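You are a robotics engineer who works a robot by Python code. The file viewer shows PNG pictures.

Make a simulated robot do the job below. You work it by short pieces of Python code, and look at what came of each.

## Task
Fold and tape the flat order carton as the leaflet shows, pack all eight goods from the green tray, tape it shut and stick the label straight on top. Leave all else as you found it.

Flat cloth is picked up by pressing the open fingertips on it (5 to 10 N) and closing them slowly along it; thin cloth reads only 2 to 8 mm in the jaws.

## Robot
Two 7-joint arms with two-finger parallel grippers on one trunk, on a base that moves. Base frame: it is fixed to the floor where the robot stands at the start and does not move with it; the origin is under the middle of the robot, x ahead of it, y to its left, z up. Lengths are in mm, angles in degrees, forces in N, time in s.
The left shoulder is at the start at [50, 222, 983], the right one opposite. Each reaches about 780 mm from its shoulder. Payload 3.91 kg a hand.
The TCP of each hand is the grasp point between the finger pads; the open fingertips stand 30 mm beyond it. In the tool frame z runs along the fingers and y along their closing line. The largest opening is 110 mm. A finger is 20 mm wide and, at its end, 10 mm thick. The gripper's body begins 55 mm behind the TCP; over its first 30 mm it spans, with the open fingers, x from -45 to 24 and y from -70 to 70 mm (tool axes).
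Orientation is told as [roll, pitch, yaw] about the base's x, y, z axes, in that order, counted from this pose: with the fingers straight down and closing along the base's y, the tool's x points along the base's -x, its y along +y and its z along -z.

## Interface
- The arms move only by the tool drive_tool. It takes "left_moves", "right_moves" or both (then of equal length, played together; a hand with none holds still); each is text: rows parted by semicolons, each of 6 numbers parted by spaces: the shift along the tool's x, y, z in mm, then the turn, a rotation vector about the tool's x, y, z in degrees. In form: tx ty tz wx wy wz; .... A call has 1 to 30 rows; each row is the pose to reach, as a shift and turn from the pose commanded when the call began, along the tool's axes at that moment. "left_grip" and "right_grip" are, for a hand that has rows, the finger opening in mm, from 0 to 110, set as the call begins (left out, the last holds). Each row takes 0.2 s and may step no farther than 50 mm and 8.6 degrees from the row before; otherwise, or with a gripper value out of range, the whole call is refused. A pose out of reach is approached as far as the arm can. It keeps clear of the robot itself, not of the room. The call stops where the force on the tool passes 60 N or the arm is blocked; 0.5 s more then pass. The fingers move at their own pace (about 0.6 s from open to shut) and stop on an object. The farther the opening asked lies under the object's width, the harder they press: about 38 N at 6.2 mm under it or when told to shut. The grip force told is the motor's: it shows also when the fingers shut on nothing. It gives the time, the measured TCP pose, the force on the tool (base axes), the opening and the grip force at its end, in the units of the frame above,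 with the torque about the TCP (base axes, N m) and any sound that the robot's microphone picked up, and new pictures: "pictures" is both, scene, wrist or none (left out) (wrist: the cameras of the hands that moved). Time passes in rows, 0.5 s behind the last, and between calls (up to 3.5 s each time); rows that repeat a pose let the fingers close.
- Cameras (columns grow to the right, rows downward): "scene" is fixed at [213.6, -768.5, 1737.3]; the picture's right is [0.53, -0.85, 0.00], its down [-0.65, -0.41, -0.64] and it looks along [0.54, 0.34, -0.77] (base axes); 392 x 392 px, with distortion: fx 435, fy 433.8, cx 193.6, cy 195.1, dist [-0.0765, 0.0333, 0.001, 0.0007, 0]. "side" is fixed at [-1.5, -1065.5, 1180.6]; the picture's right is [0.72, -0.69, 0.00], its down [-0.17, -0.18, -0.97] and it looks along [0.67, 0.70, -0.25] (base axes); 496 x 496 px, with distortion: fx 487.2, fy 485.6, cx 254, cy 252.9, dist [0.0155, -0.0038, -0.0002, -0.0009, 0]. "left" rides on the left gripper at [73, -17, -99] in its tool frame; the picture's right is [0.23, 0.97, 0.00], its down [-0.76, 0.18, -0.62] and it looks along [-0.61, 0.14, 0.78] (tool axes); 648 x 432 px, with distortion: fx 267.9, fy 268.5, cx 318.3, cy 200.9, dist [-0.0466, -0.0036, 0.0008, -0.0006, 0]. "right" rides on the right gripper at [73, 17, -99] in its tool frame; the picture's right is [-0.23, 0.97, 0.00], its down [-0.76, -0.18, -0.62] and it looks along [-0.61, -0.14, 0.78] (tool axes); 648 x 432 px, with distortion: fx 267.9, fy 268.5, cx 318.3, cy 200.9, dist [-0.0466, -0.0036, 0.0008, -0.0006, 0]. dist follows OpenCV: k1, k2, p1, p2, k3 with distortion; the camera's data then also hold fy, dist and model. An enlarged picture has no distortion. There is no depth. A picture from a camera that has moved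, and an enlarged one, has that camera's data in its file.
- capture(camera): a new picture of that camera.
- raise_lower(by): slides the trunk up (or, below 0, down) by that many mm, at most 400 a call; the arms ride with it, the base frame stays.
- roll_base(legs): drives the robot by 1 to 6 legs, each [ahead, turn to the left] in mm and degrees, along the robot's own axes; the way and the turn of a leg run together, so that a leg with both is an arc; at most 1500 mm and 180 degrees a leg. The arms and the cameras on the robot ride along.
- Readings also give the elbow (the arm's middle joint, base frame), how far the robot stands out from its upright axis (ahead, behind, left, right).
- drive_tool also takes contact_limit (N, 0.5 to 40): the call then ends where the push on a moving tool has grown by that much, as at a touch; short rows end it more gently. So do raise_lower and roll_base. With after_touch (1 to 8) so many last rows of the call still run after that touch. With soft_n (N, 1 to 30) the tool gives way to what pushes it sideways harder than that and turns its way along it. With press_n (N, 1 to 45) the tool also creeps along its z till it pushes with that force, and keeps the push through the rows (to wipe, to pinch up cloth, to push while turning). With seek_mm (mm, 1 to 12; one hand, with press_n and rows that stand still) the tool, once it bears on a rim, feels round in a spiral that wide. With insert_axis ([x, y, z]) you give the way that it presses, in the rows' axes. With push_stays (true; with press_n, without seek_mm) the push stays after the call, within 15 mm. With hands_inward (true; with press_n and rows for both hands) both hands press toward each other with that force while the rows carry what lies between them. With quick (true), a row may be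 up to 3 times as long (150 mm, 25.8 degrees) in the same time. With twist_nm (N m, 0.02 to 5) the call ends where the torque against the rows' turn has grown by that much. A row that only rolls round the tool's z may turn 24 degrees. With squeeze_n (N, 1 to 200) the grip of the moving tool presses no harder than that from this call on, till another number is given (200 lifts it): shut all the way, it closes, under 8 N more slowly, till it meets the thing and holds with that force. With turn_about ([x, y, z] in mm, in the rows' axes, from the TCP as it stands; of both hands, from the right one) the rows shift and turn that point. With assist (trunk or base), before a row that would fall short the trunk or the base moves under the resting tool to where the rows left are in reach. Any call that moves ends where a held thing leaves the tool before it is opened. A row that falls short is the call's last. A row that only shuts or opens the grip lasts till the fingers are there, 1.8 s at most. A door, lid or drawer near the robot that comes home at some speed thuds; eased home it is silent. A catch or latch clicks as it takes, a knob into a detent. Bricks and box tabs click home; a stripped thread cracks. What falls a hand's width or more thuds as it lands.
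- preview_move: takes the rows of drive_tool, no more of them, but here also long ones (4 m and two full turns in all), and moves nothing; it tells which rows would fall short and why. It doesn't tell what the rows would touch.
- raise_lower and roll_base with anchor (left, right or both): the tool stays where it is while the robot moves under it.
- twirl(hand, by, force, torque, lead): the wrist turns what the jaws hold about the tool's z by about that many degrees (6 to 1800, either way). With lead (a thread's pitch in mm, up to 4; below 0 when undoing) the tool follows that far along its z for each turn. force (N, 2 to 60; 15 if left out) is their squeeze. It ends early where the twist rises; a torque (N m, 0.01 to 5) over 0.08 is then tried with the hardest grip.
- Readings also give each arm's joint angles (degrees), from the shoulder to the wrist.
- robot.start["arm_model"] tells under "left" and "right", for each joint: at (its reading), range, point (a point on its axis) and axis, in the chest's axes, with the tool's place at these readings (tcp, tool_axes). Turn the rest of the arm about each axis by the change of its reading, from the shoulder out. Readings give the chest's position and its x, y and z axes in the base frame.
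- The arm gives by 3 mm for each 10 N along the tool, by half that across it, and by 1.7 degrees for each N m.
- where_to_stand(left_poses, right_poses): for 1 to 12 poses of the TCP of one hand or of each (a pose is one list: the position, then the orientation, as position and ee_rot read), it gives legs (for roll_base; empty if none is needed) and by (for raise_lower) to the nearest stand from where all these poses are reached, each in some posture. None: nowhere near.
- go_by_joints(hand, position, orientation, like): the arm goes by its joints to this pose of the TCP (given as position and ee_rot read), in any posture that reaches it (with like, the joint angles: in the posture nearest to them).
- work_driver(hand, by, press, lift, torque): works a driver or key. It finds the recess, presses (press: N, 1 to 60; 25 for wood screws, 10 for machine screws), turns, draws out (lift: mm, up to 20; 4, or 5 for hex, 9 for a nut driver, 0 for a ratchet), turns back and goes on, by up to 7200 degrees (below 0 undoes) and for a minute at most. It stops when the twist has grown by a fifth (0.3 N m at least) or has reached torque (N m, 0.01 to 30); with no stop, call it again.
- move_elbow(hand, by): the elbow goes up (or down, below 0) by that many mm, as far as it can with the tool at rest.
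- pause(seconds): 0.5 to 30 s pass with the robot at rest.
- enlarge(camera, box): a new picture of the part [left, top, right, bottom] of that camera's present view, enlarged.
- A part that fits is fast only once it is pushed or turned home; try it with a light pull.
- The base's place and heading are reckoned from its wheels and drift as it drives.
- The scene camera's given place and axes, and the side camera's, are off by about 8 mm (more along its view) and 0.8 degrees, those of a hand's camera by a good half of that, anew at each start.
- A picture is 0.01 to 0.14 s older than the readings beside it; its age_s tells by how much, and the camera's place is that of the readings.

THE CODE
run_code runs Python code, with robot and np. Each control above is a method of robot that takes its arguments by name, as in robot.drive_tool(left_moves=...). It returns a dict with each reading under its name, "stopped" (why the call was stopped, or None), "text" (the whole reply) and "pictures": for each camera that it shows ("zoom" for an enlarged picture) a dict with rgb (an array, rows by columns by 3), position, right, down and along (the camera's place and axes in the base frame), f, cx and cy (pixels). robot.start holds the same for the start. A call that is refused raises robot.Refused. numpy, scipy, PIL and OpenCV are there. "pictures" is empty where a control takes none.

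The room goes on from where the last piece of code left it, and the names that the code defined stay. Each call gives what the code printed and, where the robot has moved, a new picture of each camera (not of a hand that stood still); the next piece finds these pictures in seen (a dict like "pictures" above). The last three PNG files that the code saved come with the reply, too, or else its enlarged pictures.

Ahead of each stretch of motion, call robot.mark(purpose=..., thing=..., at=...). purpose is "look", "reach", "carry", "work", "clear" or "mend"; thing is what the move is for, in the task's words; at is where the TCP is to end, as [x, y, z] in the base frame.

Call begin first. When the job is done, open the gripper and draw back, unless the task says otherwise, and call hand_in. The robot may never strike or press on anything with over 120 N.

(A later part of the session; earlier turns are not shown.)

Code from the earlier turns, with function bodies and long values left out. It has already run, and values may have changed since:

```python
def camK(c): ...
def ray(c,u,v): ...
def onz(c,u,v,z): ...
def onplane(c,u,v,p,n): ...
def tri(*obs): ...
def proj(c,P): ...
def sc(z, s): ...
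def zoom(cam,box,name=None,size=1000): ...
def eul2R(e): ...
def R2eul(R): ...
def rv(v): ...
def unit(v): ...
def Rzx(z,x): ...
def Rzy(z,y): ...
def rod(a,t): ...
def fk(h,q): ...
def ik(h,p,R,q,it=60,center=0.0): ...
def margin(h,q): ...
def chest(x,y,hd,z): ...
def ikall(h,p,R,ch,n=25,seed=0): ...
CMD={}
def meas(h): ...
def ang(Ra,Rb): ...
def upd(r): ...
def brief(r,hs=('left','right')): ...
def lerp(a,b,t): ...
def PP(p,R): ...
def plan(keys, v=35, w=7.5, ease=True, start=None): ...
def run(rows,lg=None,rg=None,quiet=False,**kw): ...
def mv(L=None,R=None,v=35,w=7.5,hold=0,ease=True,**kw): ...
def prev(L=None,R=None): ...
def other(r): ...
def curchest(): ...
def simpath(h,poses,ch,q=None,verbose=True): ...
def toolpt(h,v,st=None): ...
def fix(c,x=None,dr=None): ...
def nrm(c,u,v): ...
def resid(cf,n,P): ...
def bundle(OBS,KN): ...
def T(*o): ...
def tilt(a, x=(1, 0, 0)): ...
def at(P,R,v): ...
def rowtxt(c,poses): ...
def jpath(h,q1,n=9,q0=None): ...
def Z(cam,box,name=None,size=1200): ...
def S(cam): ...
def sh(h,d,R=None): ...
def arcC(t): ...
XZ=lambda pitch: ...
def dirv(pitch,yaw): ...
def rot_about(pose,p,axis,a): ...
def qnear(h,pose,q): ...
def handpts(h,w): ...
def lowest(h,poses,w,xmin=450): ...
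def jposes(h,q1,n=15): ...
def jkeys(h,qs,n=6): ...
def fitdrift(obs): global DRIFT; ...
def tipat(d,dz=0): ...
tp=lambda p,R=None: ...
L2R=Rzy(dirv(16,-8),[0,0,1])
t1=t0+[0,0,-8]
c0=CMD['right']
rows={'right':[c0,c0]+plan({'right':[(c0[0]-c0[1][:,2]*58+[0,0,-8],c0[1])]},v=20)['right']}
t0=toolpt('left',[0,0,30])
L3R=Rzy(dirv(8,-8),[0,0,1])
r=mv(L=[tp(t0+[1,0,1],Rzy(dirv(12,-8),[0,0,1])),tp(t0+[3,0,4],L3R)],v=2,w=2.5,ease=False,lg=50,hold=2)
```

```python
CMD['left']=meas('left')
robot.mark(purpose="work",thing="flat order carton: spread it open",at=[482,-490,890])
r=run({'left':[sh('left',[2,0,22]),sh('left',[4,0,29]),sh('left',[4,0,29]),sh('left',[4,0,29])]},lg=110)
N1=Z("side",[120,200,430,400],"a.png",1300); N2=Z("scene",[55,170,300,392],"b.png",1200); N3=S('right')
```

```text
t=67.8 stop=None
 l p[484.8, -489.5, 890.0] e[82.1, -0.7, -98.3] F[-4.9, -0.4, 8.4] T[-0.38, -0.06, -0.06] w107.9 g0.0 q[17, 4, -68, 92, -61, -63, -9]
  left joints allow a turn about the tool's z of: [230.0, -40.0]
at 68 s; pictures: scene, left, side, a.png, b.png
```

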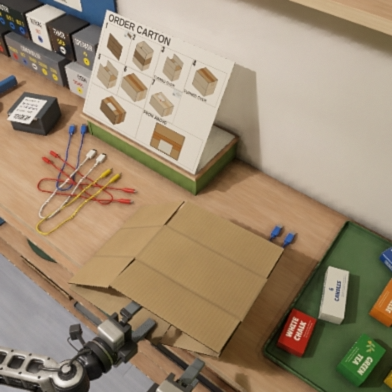

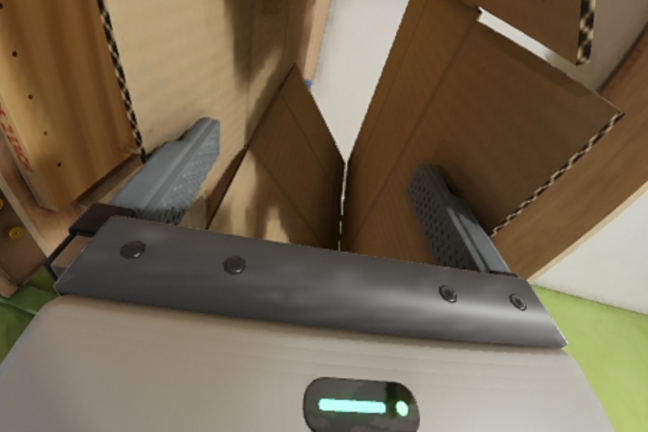

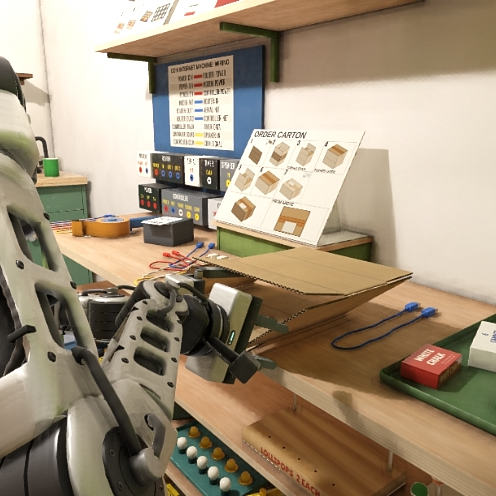

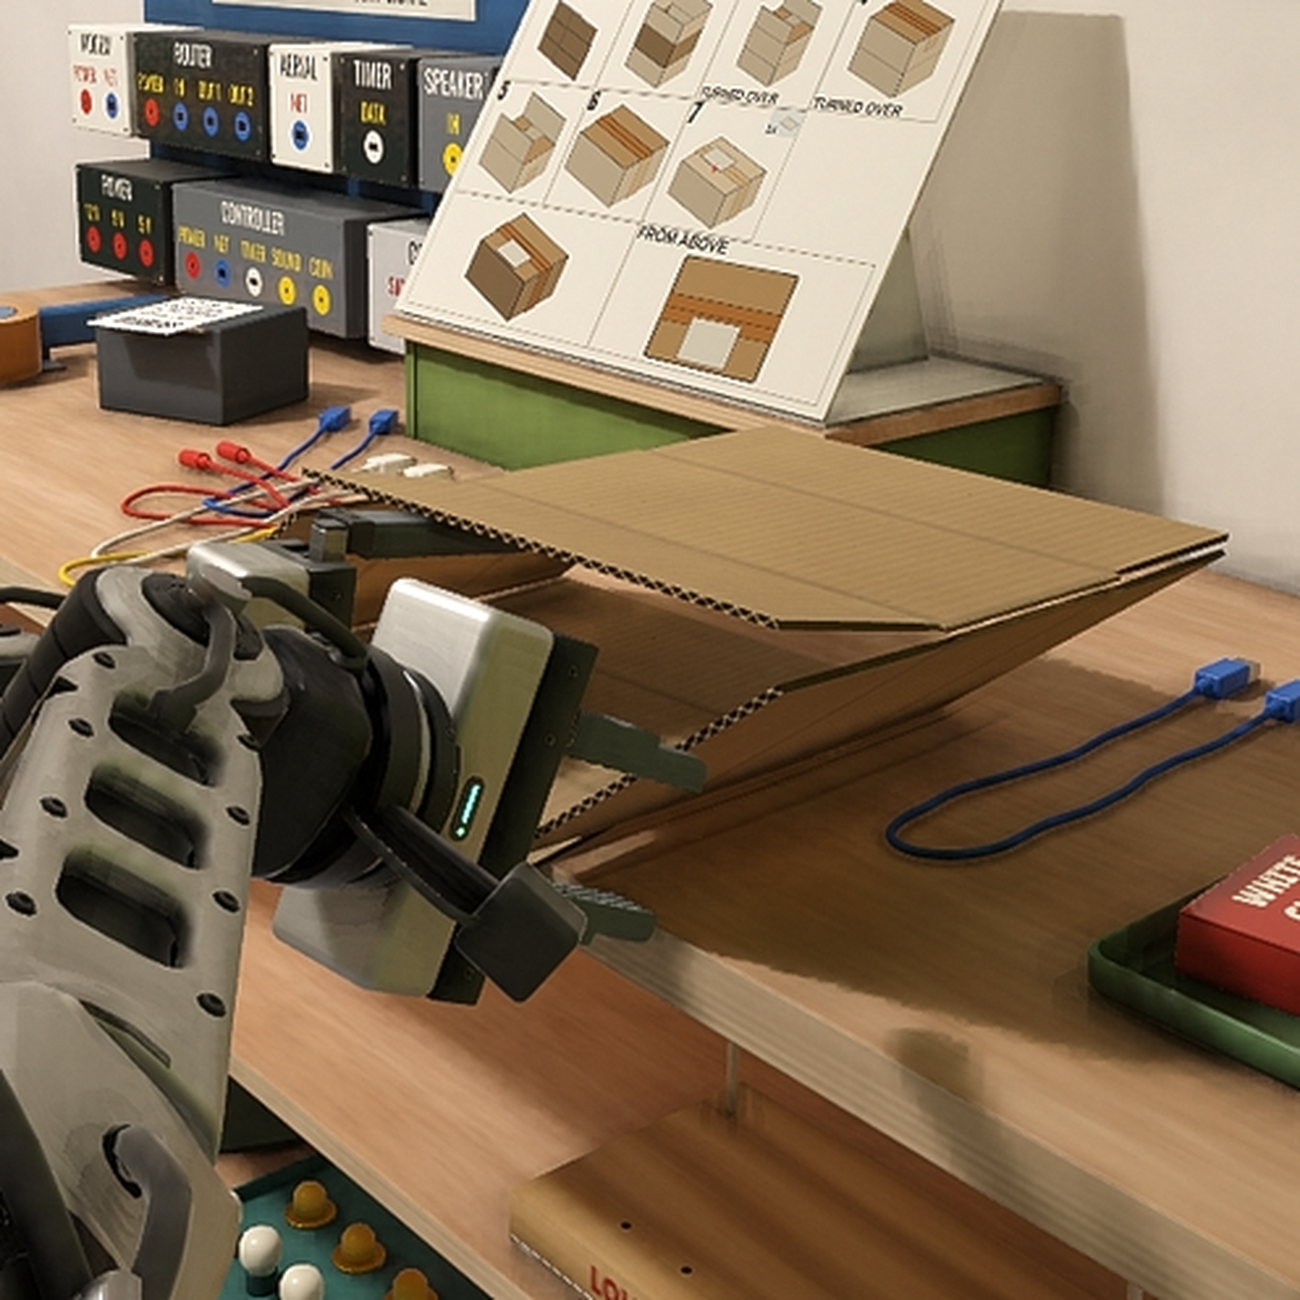

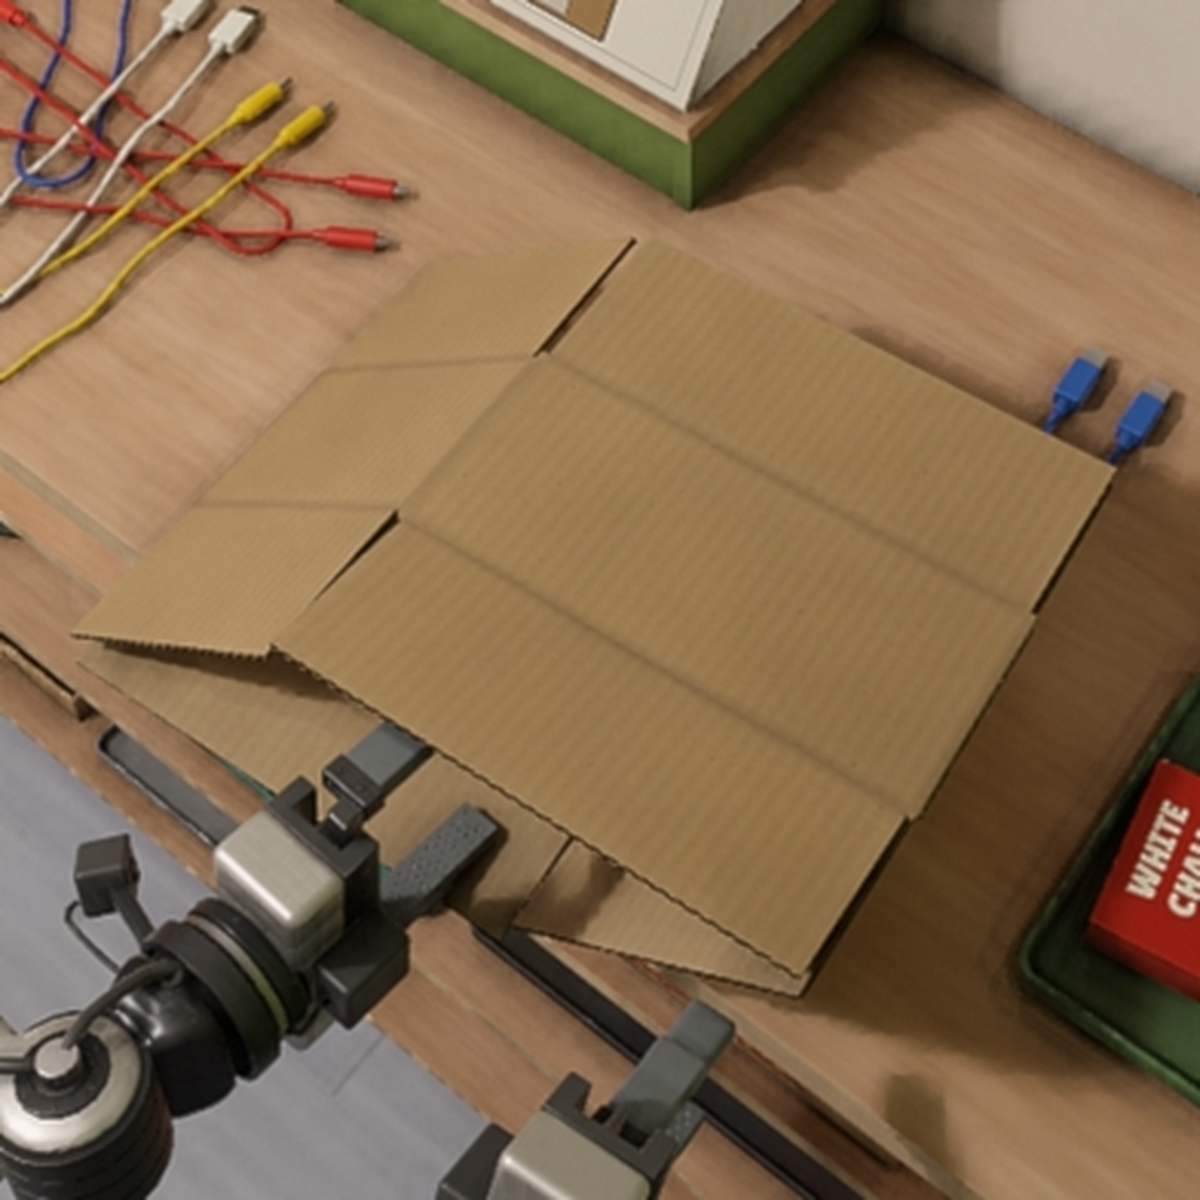

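```python
N4=S('left')
for k,o in {'C near':[(N1,943,628),(N2,915,818)],'C far':[(N1,1117,577),(N2,1036,615)],'top flap R':[(N1,778,622),(N2,797,975)],'top flap L':[(N1,303,469),(N2,273,645)],'far R':[(N1,1227,534),(N2,1113,467)],'CD flap top':[(N1,779,690),(N2,803,995)],'far L':[(N1,765,425),(N2,637,238)]}.items(): print(k,T(*o))
print('CD flap bottom',onz(fix(N2),516,926,826),'D near',onz(fix(N2),574,838,823),'DA corner',onz(fix(N2),77,662,823),'AB flap bot',onz(fix(N2),72,634,828),'A near',onz(fix(N2),200,503,824),'A far',onz(fix(N2),325,373,824))
print('B near',onz(fix(N2),397,514,935))
print('AB top',T((N2,264,657),(N4,583,63)),'top L',T((N2,273,645),(N4,624,114)),'B near',T((N2,397,514),(N4,478,8)))
print(proj(fix(N2),toolpt('left',[10,-54,30])),proj(fix(N2),toolpt('left',[-10,-54,30])))
```

```text
C near (array([ 560.4, -675.7,  941.7]), [0.6, 0.6])
C far (array([ 674. , -676.8,  935.3]), [0.2, 0.2])
top flap R (array([ 473.6, -670.5,  963.4]), [0.5, 0.5])
top flap L (array([ 475.8, -419.5,  964.3]), [0.4, 0.4])
far R (array([ 764.2, -674.1,  933.2]), [0.7, 0.7])
CD flap top (array([ 475.3, -672.2,  940.3]), [0.8, 0.8])
far L (array([ 762.9, -418.6,  933.9]), [3.5, 3.5])
CD flap bottom [ 473.4 -535.6  826. ] D near [ 522. -534.  823.] DA corner [ 468.1 -281.6  823. ] AB flap bot [ 476.6 -271.9  828. ] A near [ 568.6 -273.6  824. ] A far [ 667.3 -276.9  824. ]
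B near [ 567. -412.  935.]
AB top (array([ 476.6, -411.8,  944.7]), [0.6, 0.6]) top L (array([ 475.7, -419.8,  965.3]), [0.4, 0.4]) B near (array([ 564.4, -414.8,  940.9]), [0.2, 0.2])
[[465.1 797.9]] [[496.9 824.7]]
at 68 s; pictures: none, as the robot has not moved
```

```python
def uvec(phi): a=np.radians(phi); return np.array([0,-np.cos(a),np.sin(a)])
def Gpose(hinge,phi,s,x,camup=True,pitch=0):
    u=uvec(phi); p=np.array([x,hinge[0],hinge[1]])+u*s
    return (p,Rzx(XZ(pitch),u if camup else -u))
Dh=(-536,826.5)
gp=Gpose(Dh,39.5,98,503,True,2); gpre=(gp[0]-gp[1][:,2]*72,gp[1]); print(gp[0])
prev(R=[gpre,gp])
robot.mark(purpose="reach",thing="carton's right short flap",at=gp[0].tolist())
r=mv(R=[gpre],v=30,rg=32,quiet=True)
r=mv(R=[gp],v=15,contact_limit=6) if False else mv(R=[gp],v=18)
N3=Z("right",[130,0,520,260],"a.png",1300)
```

```text
[ 503.  -611.6  888.8]
every row is in reach
t=71.9 stop=None
 r p[502.4, -614.2, 888.5] e[-87.9, 39.4, 91.1] F[-0.4, -0.3, -0.1] T[0.0, 0.01, 0.02] w32.8 g0.1 q[2, 38, -45, 108, -68, -46, -30]
  right joints allow a turn about the tool's z of: [290.0, -150.0]
at 72 s; pictures: scene, right, side, a.png
```

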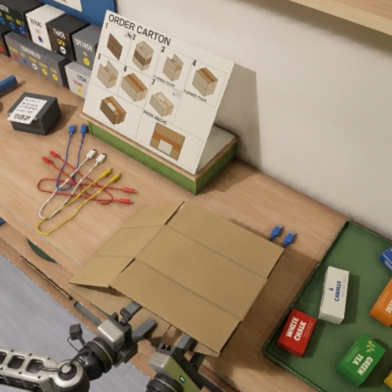

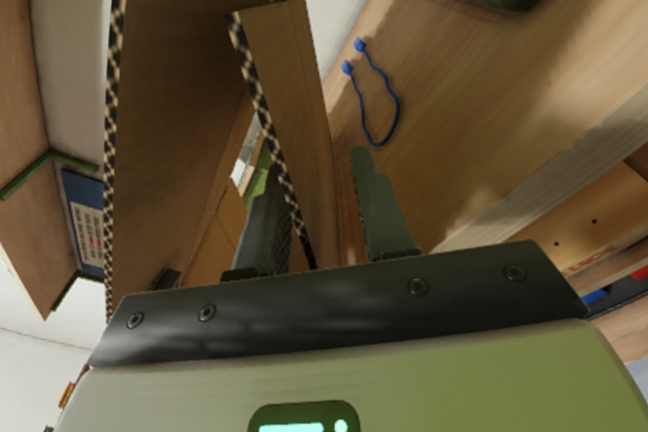

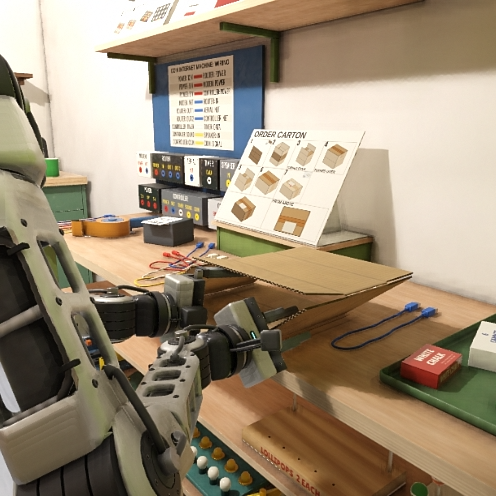

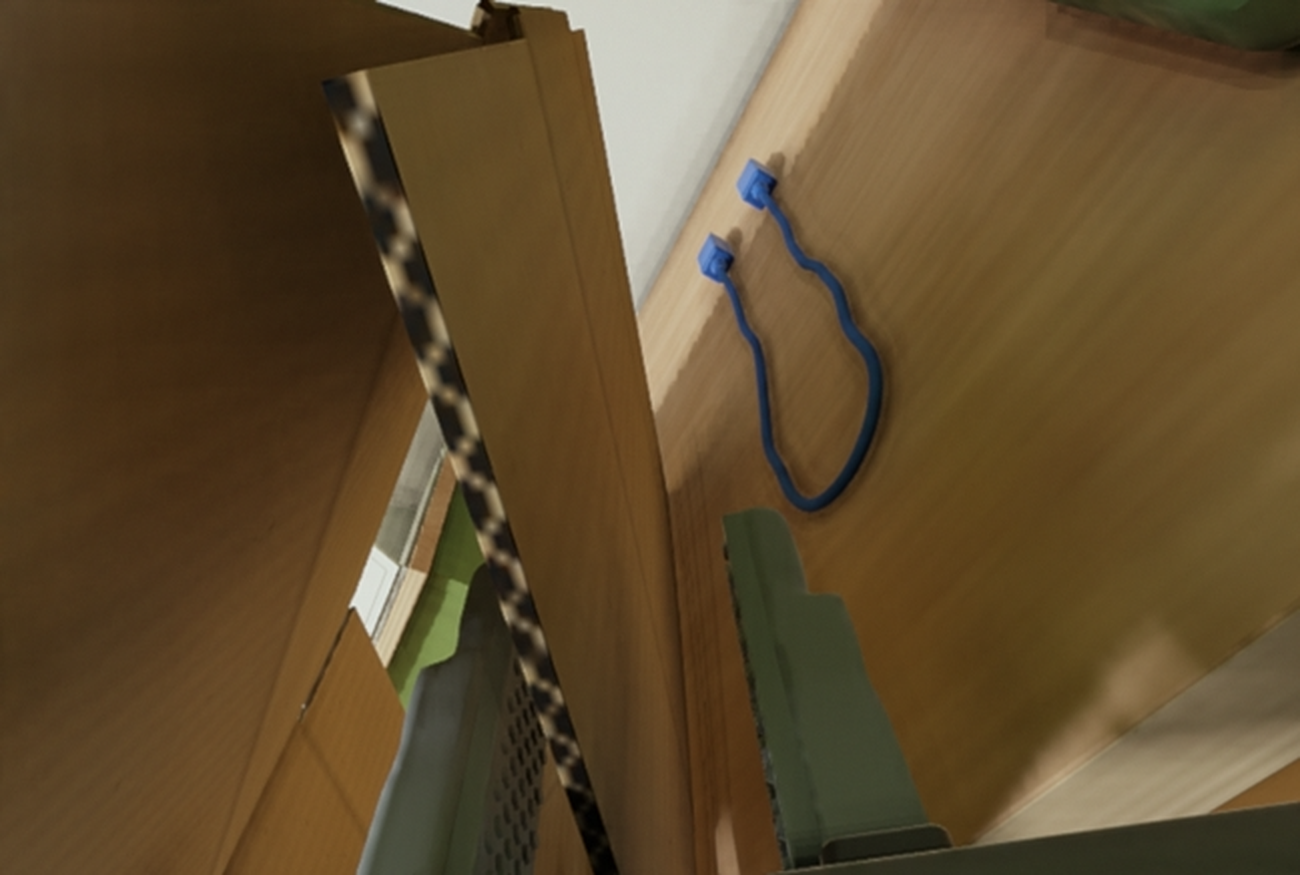

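```python
c0=CMD['right']; r=mv(R=[(c0[0]-c0[1][:,1]*3.5,c0[1])],rg=0,hold=2)
robot.mark(purpose="reach",thing="carton's left short flap",at=[430,-350,888])
CMD['left']=meas('left'); c1=CMD['left']
Ah=(-275,826)
glp=Gpose(Ah,39,95,425,False,0)
w1=(c1[0]+[0,0,2],c1[1]); w2=(c1[0]+[-66,14,0],Rzy(dirv(6,-12),[0,0,1]))
glp=(glp[0],rv([0,0,0])@glp[1])
prev(L=[w2,glp])
rows={'left':[w1]+plan({'left':[w2,glp]},v=30,start={'left':w1})['left']}
r=run(rows,lg=34); brief(r,['right'])
N4=Z("left",[130,0,520,260],"a.png",1300); N2=Z("scene",[55,170,300,392],"b.png",1200)
```

```text
!! off target right [-1.  -4.2 -0.1] 0.4493295061549243
t=72.6 stop=None
 r p[502.1, -613.6, 891.4] e[-87.9, 39.4, 91.1] F[-1.5, -1.0, 0.6] T[0.04, 0.0, 0.0] w2.9 g38.4 q[2, 38, -45, 109, -67, -46, -31]
  right joints allow a turn about the tool's z of: [280.0, -150.0]
every row is in reach
t=75.7 stop=None
 l p[427.2, -348.2, 885.2] e[89.6, -38.3, -89.8] F[0.0, -0.5, 0.3] T[0.03, 0.02, 0.0] w33.7 g0.0 q[3, 25, -65, 110, -78, -68, 41]
  left joints allow a turn about the tool's z of: [220.0, -130.0]
t=75.7 stop=None
 r p[504.4, -612.2, 889.5] e[-88.1, 39.1, 90.7] F[0.5, -0.3, 1.1] T[0.27, -0.07, -0.09] w2.9 g38.1 q[2, 37, -45, 109, -67, -46, -31]
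  left joints allow a turn about the tool's z of: [220.0, -130.0]
at 76 s; pictures: scene, right, left, side, a.png, b.png
```

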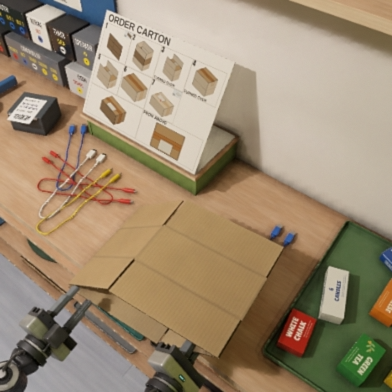

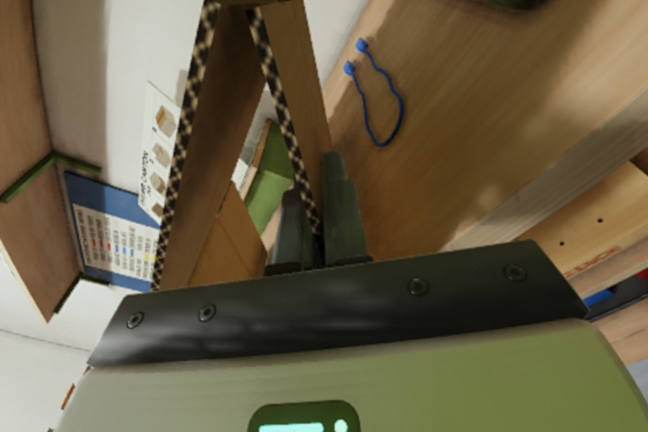

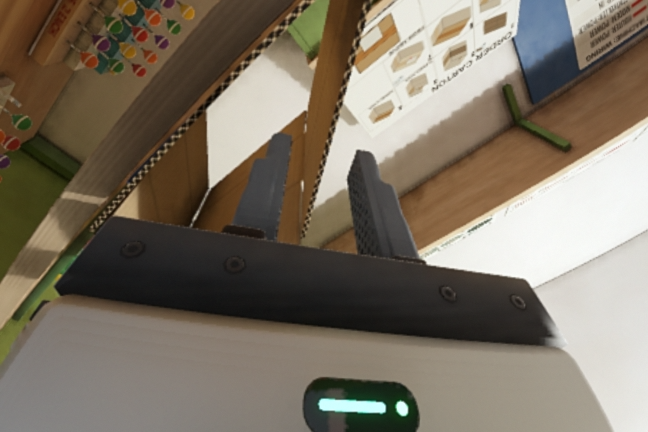

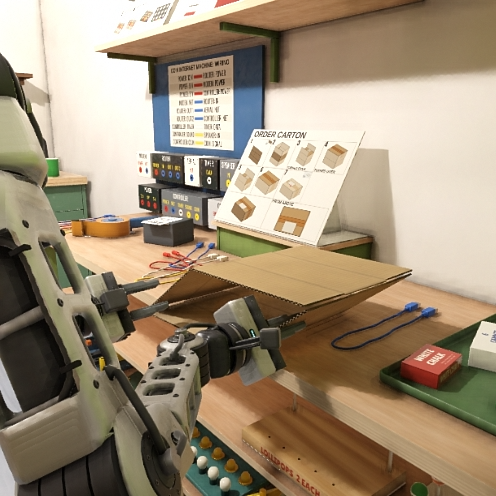

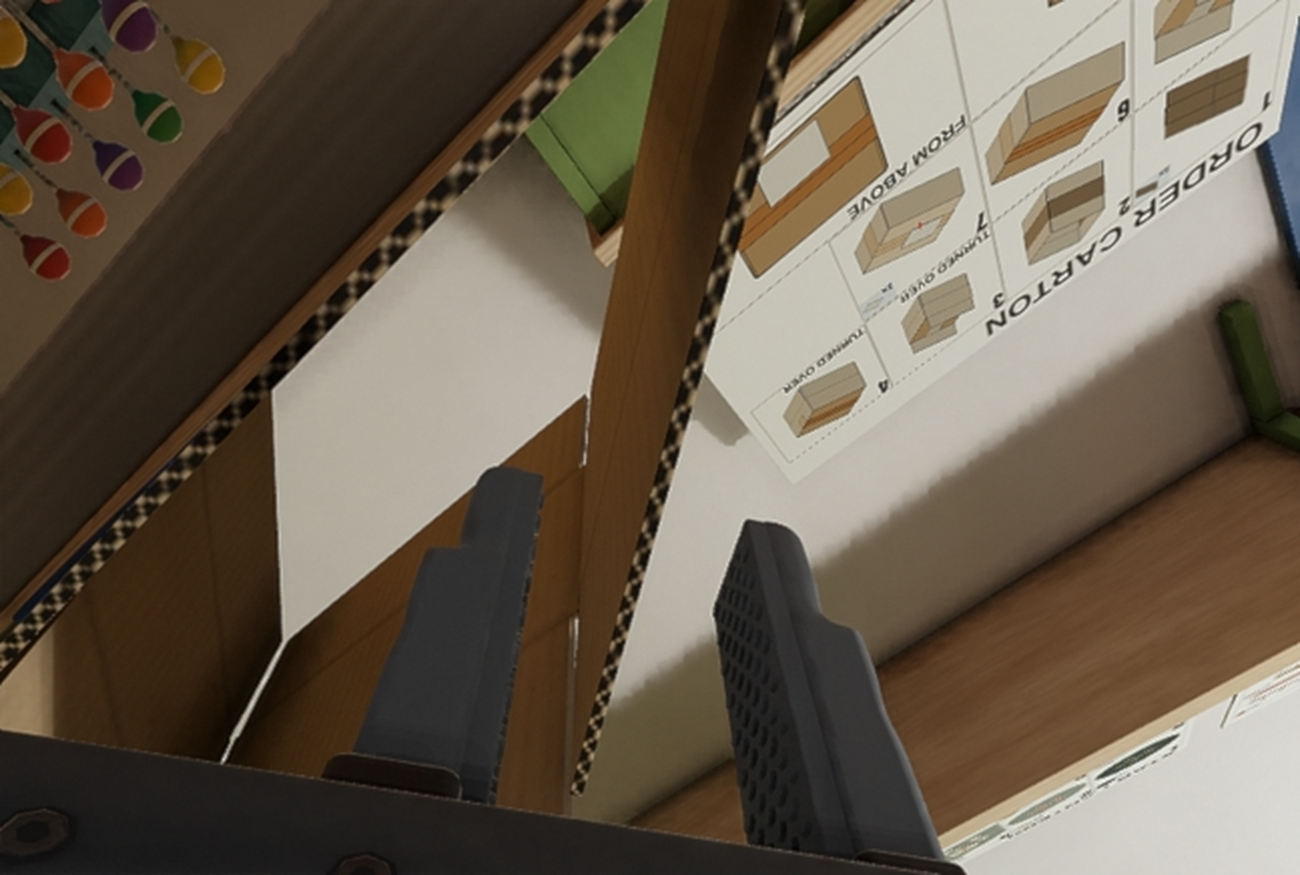

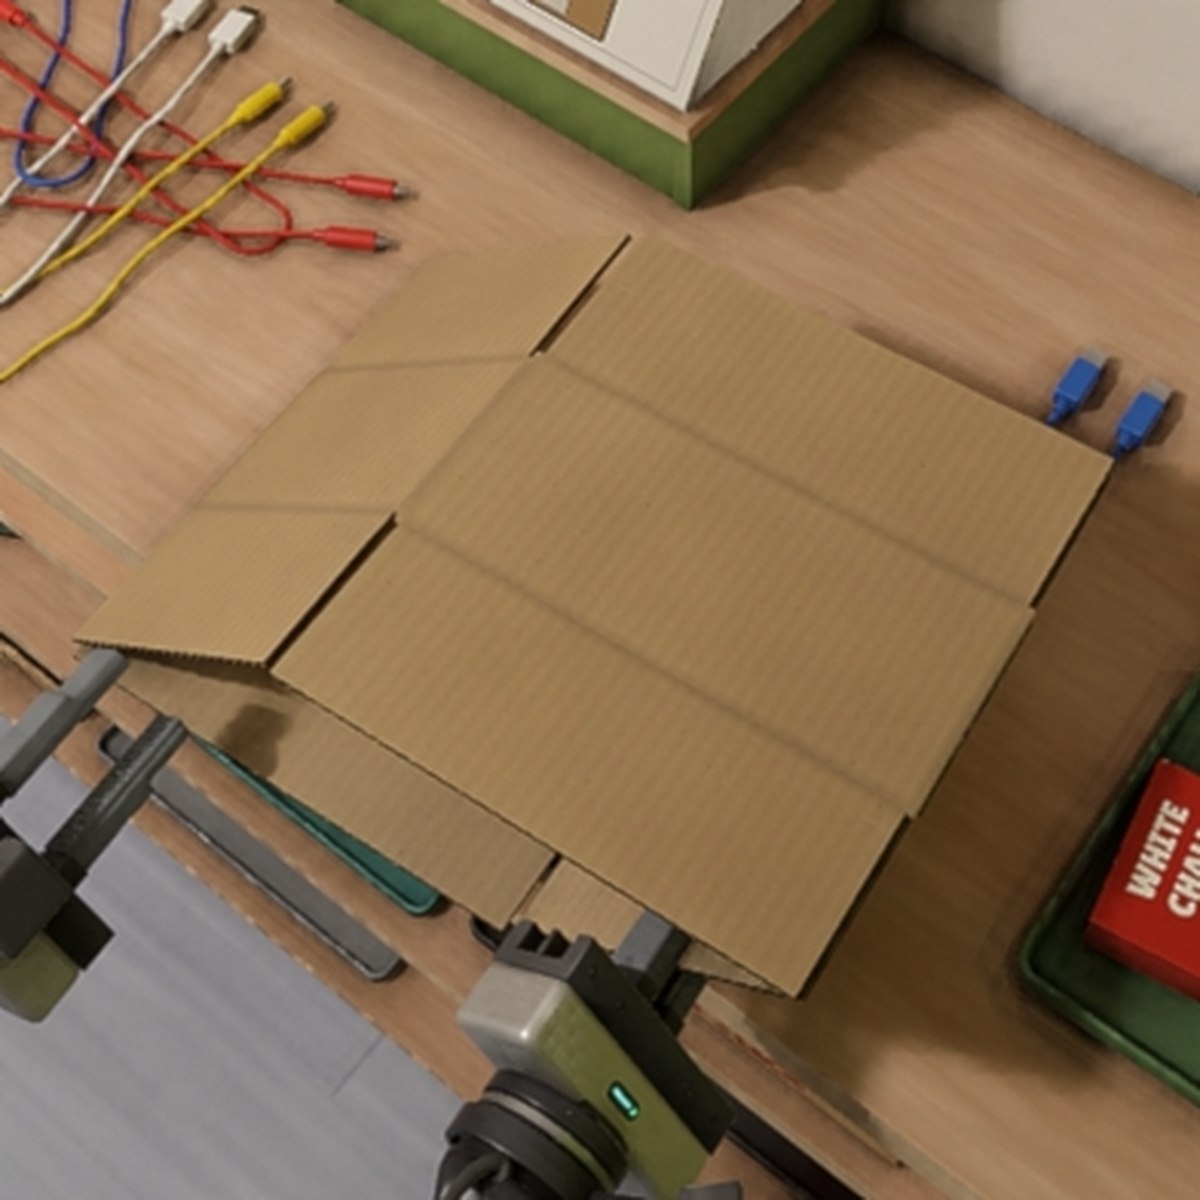

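```python
e1=onplane(fix(N4),578,792,[474,0,0],[1,0,0]); e2=onplane(fix(N4),790,5,[474,0,0],[1,0,0]); print(e1,e2,np.degrees(np.arctan2(e1[2]-e2[2],e2[1]-e1[1])))
print(T((N4,578,792),(N2,266,664)))
u=unit(e1-e2); pc=e1-u*(175-98); print('grip point',pc)
CMD['left']=meas('left')
gl=(np.array([504,pc[1],pc[2]]),Rzx(XZ(1),-u))
robot.mark(purpose="reach",thing="carton's left short flap",at=gl[0].tolist())
r=mv(L=[gl],v=20,quiet=True)
r=mv(L=[gl],lg=0,hold=2); brief(r,['right'])
```

```text
[ 474.  -408.5  938.8] [ 474.  -284.6  839.4] 38.732638858428146
(array([ 476.3, -411.1,  940.3]), [0.9, 0.9])
grip point [ 474.  -348.4  890.6]
t=78.1 stop=None
 l p[504.4, -348.5, 889.6] e[88.5, -38.7, -89.1] F[0.4, -1.8, 0.2] T[-0.05, 0.11, 0.02] w2.8 g38.2 q[11, 22, -59, 102, -69, -61, 39]
  left joints allow a turn about the tool's z of: [260.0, -140.0]
t=78.1 stop=None
 r p[504.4, -611.7, 889.4] e[-88.0, 39.2, 90.9] F[-0.6, 2.0, -0.4] T[0.21, -0.07, -0.02] w2.9 g38.2 q[2, 37, -45, 109, -67, -46, -31]
  left joints allow a turn about the tool's z of: [260.0, -140.0]
at 78 s; pictures: scene, left, side
```

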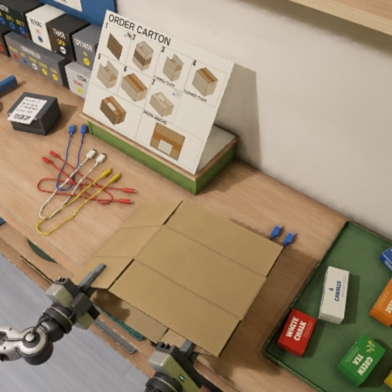

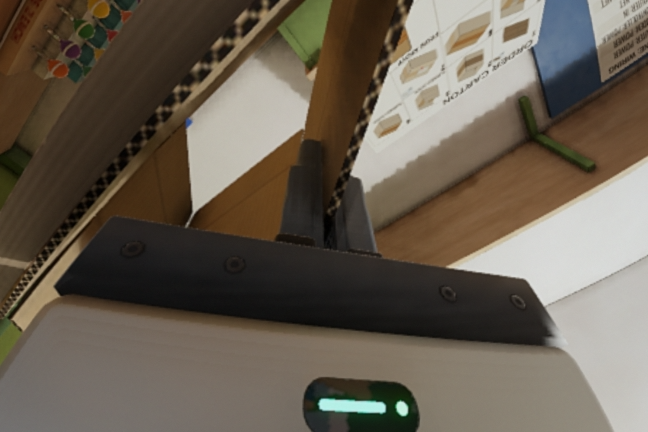

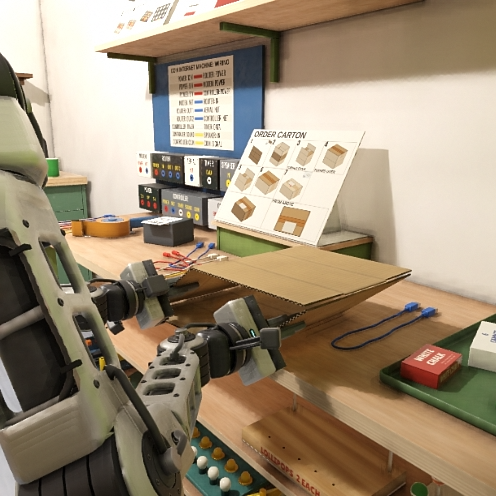

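```python
for h in CMD: CMD[h]=meas(h)
GL,GR=CMD['left'],CMD['right']; phi0=39.0
n0=np.array([0,np.sin(np.radians(phi0)),np.cos(np.radians(phi0))])
HA=GL[0]-uvec(phi0)*98-1.5*n0; HD=GR[0]-uvec(phi0)*99+1.5*n0; print(HA,HD)
def shear(phi,dz=0): 
    a=rot_about(GL,HA,[-1,0,0],phi-phi0); b=rot_about(GR,HD,[-1,0,0],phi-phi0)
    return (a[0]+[0,0,dz],a[1]),(b[0]+[0,0,dz],b[1])
print(shear(90))
def doshear(phis,dz=10,hold=4,**kw):
    P=[shear(p,dz) for p in phis]
    r=mv(L=[p[0] for p in P],R=[p[1] for p in P],w=7,hold=hold,**kw); return r
robot.mark(purpose="work",thing="carton: square the sleeve",at=shear(90,10)[1][0].tolist())
r=doshear([46,53,60,70,80,90])
r=doshear([100,110,120])
r=doshear([110,100,90])
```

```text
[ 504.4 -273.3  826.8] [ 504.4 -533.8  828.3]
((array([ 504.4, -271.8,  924.8]), array([[-0.,  0.,  1.],
       [ 0.,  1., -0.],
       [-1.,  0., -0.]])), (array([ 504.4, -535.3,  927.3]), array([[ 0., -0.,  1.],
       [ 0., -1., -0.],
       [ 1.,  0., -0.]])))
t=81.4 stop=None
 l p[502.0, -271.0, 933.1] e[34.0, -89.1, -34.9] F[-0.2, -1.0, -1.9] T[-0.03, 0.27, -0.07] w2.8 g38.5 q[2, 32, -44, 117, -62, -51, 84]
 r p[504.0, -534.7, 937.3] e[12.5, 89.2, -168.6] F[0.3, 1.2, 0.3] T[0.32, -0.07, 0.08] w2.9 g38.3 q[14, 30, -58, 114, -59, -61, -95]
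  left joints allow a turn about the tool's z of: [310.0, -120.0] | right joints allow a turn about the tool's z of: [170.0, -130.0]
t=83.5 stop=None
 l p[502.2, -223.1, 920.9] e[-90.0, -60.5, 88.9] F[-0.7, -2.6, -1.5] T[-0.01, 0.23, -0.13] w2.8 g37.5 q[-5, 36, -34, 116, -66, -42, 121]
 r p[502.7, -485.2, 925.0] e[89.9, 59.9, -91.3] F[-0.4, 2.1, -0.4] T[0.28, -0.05, 0.17] w2.9 g37.7 q[19, 23, -66, 106, -62, -66, -123]
  left joints allow a turn about the tool's z of: [320.0, -130.0] | right joints allow a turn about the tool's z of: [200.0, -100.0]
t=85.6 stop=None
 l p[502.6, -271.6, 934.3] e[27.7, -89.2, -28.2] F[-0.7, -0.3, -1.0] T[-0.15, 0.31, -0.01] w2.8 g37.7 q[2, 32, -44, 116, -62, -51, 84]
 r p[503.2, -535.2, 938.9] e[23.2, 89.1, -157.8] F[0.5, 0.4, -1.1] T[0.3, -0.13, 0.0] w2.9 g38.2 q[14, 31, -59, 114, -59, -61, -95]
  left joints allow a turn about the tool's z of: [310.0, -120.0] | right joints allow a turn about the tool's z of: [170.0, -130.0]
at 86 s; pictures: scene, right, left, side
```

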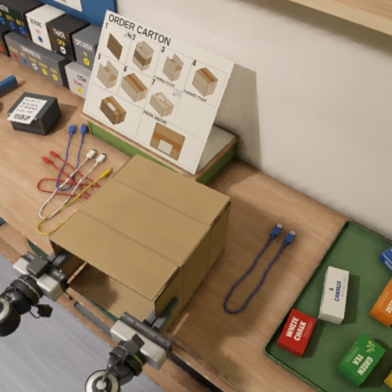

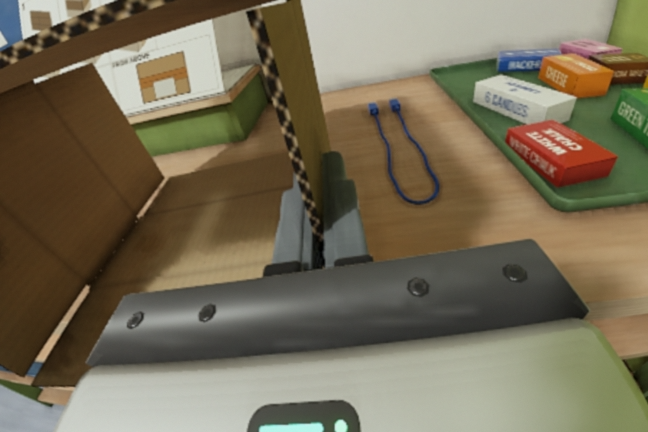

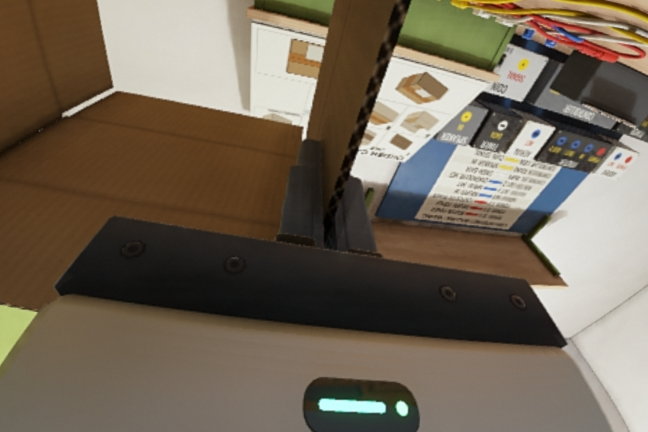

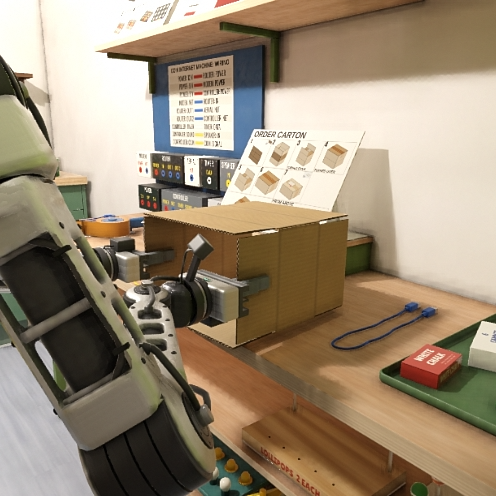

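```python
def mom(r):
    Tl,Tr,Fl,Fr=r['left_torque'],r['right_torque'],r['left_contact_force'],r['right_contact_force']
    print('M by torque %.2f, by forces %.2f, weight %.1f'%(Tl[0]+Tr[0],(Fr[2]-Fl[2])*0.1315,-(Fl[2]+Fr[2])))
mom(r)
robot.mark(purpose="work",thing="carton: set the sleeve's creases",at=shear(90,10)[1][0].tolist())
r=doshear([100,110,120,131,142],hold=4,quiet=True); mom(r)
r=doshear([131,120,110,100,90],hold=5); mom(r)
```

```text
M by torque 0.15, by forces -0.01, weight 2.1
M by torque 1.70, by forces 1.71, weight 1.4
t=91.2 stop=None
 l p[502.8, -270.5, 936.3] e[27.7, -89.1, -28.2] F[0.1, -0.4, -1.0] T[-0.12, 0.18, 0.07] w2.8 g38.4 q[3, 32, -45, 117, -61, -52, 84]
 r p[502.9, -532.9, 936.6] e[16.6, 89.1, -164.8] F[0.4, 0.2, -0.6] T[0.16, 0.0, 0.0] w3.0 g38.4 q[14, 31, -59, 114, -59, -62, -95]
  left joints allow a turn about the tool's z of: [310.0, -120.0] | right joints allow a turn about the tool's z of: [180.0, -130.0]
M by torque 0.04, by forces 0.05, weight 1.6
at 91 s; pictures: scene, right, side
```

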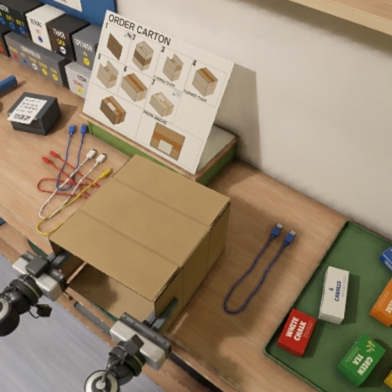

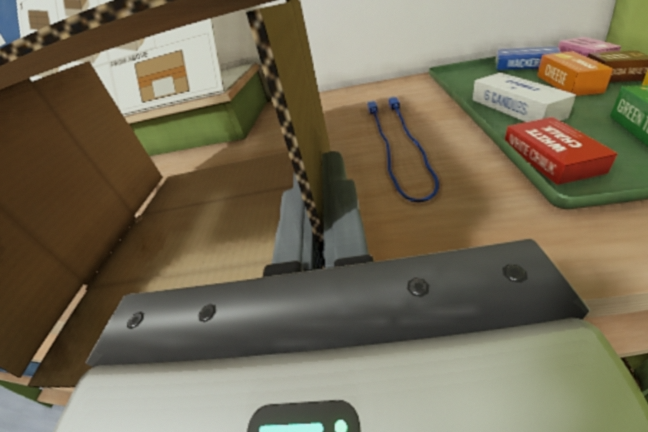

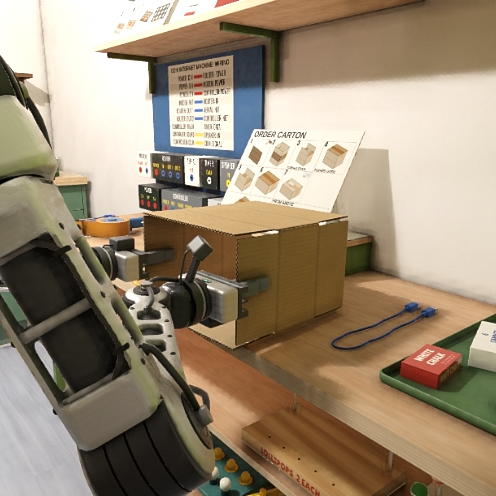

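```python
SL,SR=shear(90,10); CMD['left'],CMD['right']=SL,SR
def upright(al,x,clear=14):
    a=np.radians(al); z=820+clear+259*np.sin(a)+102*np.cos(a); Q=rv([0,al,0])
    c=(SL[0]+SR[0])/2; c2=np.array([x,c[1]-8*al/90,z])
    return (c2+Q@(SL[0]-c),Q@SL[1]),(c2+Q@(SR[0]-c),Q@SR[1])
als=[7.5*i for i in range(1,13)]
P=[upright(a,504+ (572-504)*min(1,a/60)) for a in als]
rows=plan({'left':[p[0] for p in P],'right':[p[1] for p in P]},v=35,w=7)
for h in rows: simpath(h,rows[h],curchest())
r=prev(rows['left'],rows['right']); print(len(rows['left']))
```

```text
left worst [0. 0.] min margin 5 q [  96.   28.  -82.   75.   93. -101.   49.] elbow [ 373.  -77. 1224.]
right worst [0. 0.] min margin 14 q [ 100.   21.  -89.   69.   96.  -99. -133.] elbow [ 366. -733. 1242.]
every row is in reach
14
at 91 s; pictures: scene, side
```

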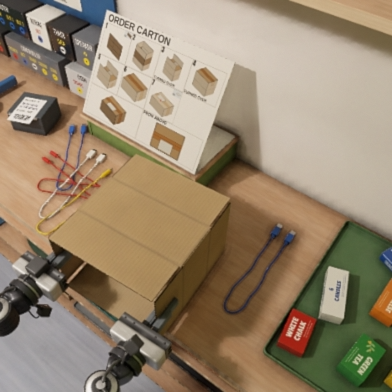

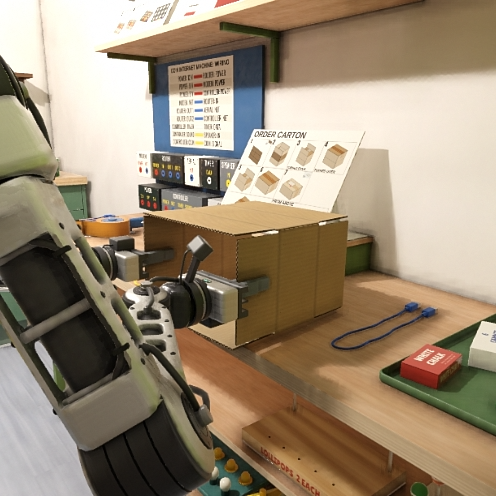

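```python
robot.mark(purpose="carry",thing="carton: stand it upright, bottom end up",at=[677,-543,1079])
r=mv(L=[p[0] for p in P],R=[p[1] for p in P],v=25,w=5)
if not r['stopped']:
    r=other(robot.roll_base(legs=[[105,0]]))
N1=Z("side",[120,130,430,400],"a.png",1200)
```

```text
t=95.7 stop=None
 l p[568.0, -279.1, 1094.8] e[-0.9, 0.2, -0.1] F[-1.1, 2.1, -0.6] T[0.16, 0.27, 0.0] w2.8 g38.1 q[82, 24, -58, 76, 76, -115, 48]
 r p[571.0, -541.8, 1094.6] e[1.9, -0.5, -179.8] F[-0.1, -2.7, -0.8] T[-0.04, -0.26, -0.06] w3.0 g37.7 q[84, 17, -60, 69, 72, -116, -134]
  left joints allow a turn about the tool's z of: [220.0, -120.0] | right joints allow a turn about the tool's z of: [300.0, -30.0]
t=97.1 stop=None
 l p[673.2, -281.9, 1093.9] e[-0.6, 0.5, -0.1] F[-1.2, 1.0, -1.2] T[0.12, 0.18, 0.03] w2.8 g38.2 q[82, 24, -58, 76, 76, -115, 48]
 r p[676.2, -544.1, 1092.5] e[1.8, -0.6, -180.0] F[-0.6, -1.6, 0.3] T[-0.06, -0.18, -0.04] w3.0 g38.5 q[84, 17, -60, 69, 72, -116, -135]
base [149.4, -413.8, -1.5] chest [148.1, -415.7, 1191.8] out [634.0, 293.0, 401.0, 366.0]
at 97 s; pictures: scene, right, left, side, a.png
```

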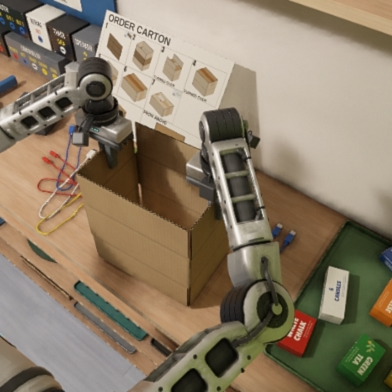

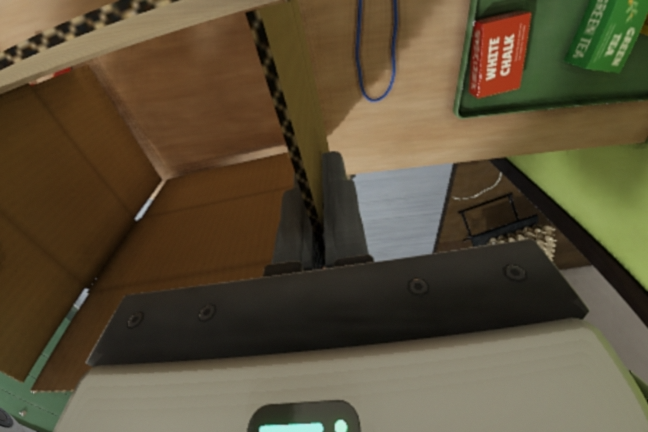

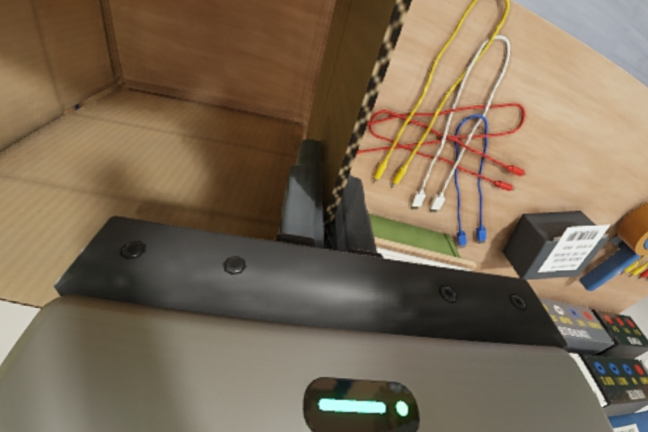

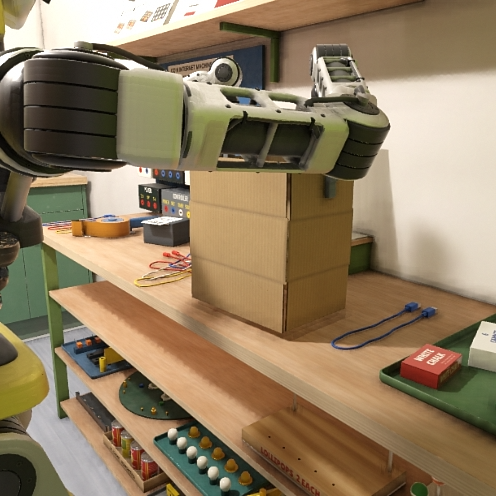

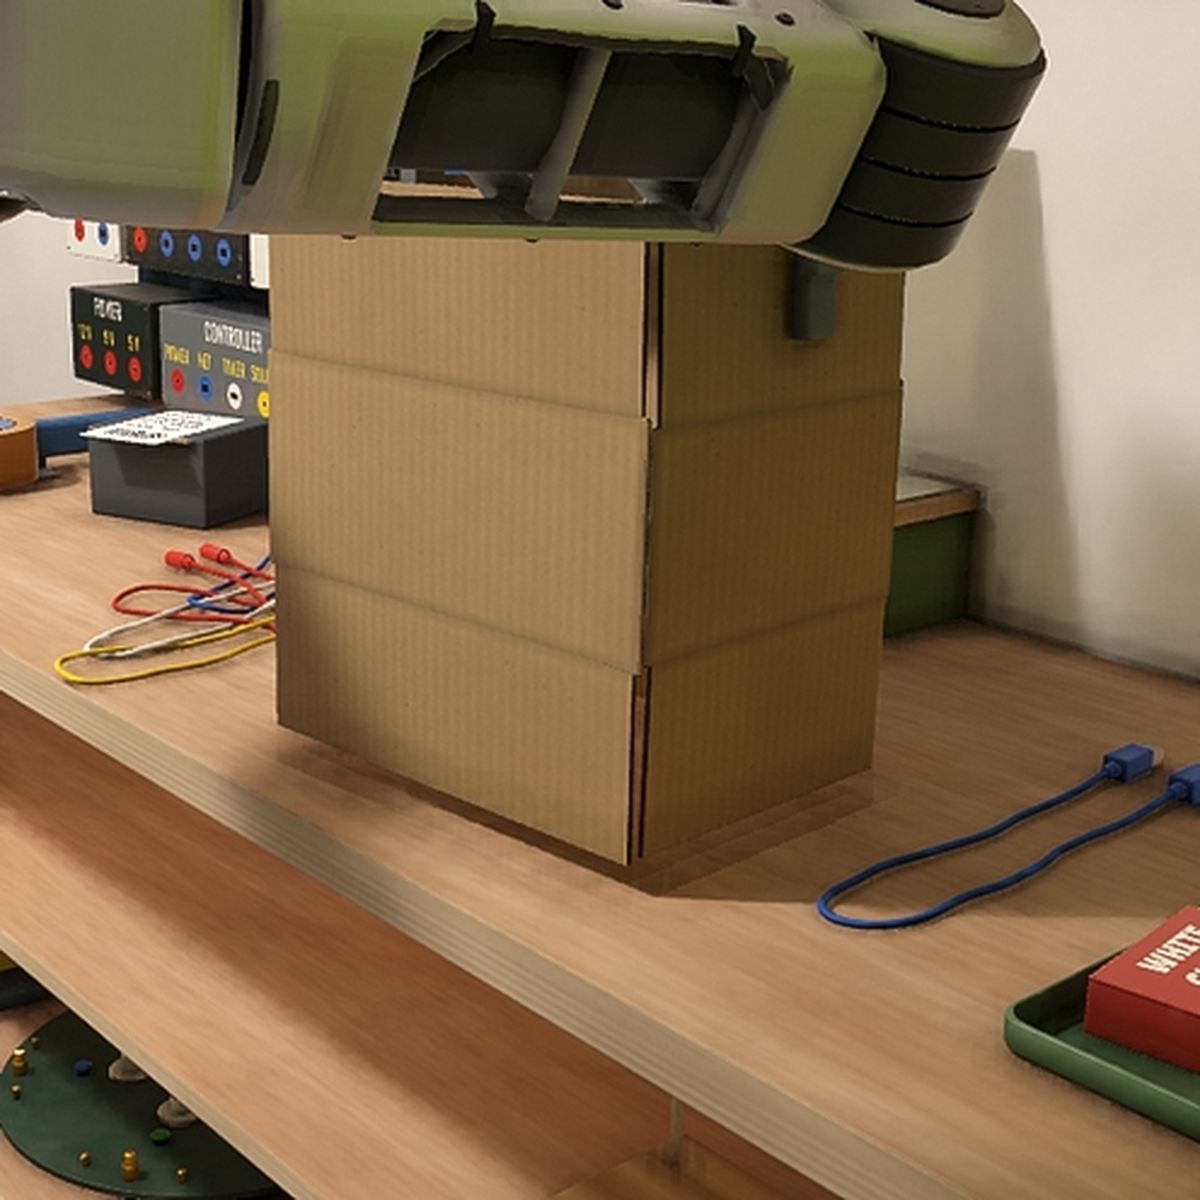

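```python
robot.mark(purpose="carry",thing="carton: set it on the table",at=[676,-544,1079])
r=mv(L=[PP(CMD['left'][0]+[1.5,0,-18],[0,0,0])],R=[PP(CMD['right'][0]+[-1,0,-17],[0,0,180])],v=3,ease=False,contact_limit=3.5)
N1=Z("side",[120,130,430,400],"a.png",1200); N2=Z("scene",[60,110,270,320],"b.png",1200)
```

```text
t=99.2 stop=stopped in row 7 (right hand): the force on the tool changed by as much as was asked; the commanded pose now lies on the row's line, as far along as the tool got
 l p[672.9, -281.9, 1079.7] e[-0.1, -0.3, -0.2] F[-0.5, 2.5, 0.2] T[0.08, 0.04, -0.02] w2.8 g37.7 q[87, 27, -70, 77, 83, -107, 50]
 r p[676.3, -544.1, 1079.8] e[0.8, 0.2, 179.7] F[0.3, -2.0, 1.0] T[-0.09, 0.01, 0.03] w3.0 g37.9 q[88, 21, -71, 72, 82, -107, -132]
  left joints allow a turn about the tool's z of: [220.0, -120.0] | right joints allow a turn about the tool's z of: [300.0, -40.0] | stopped in row 7 (right hand): the force on the tool changed by as much as was asked; the commanded pose now lies on the row's line, as far along as the tool got
at 99 s; pictures: scene, right, left, side, a.png, b.png
```

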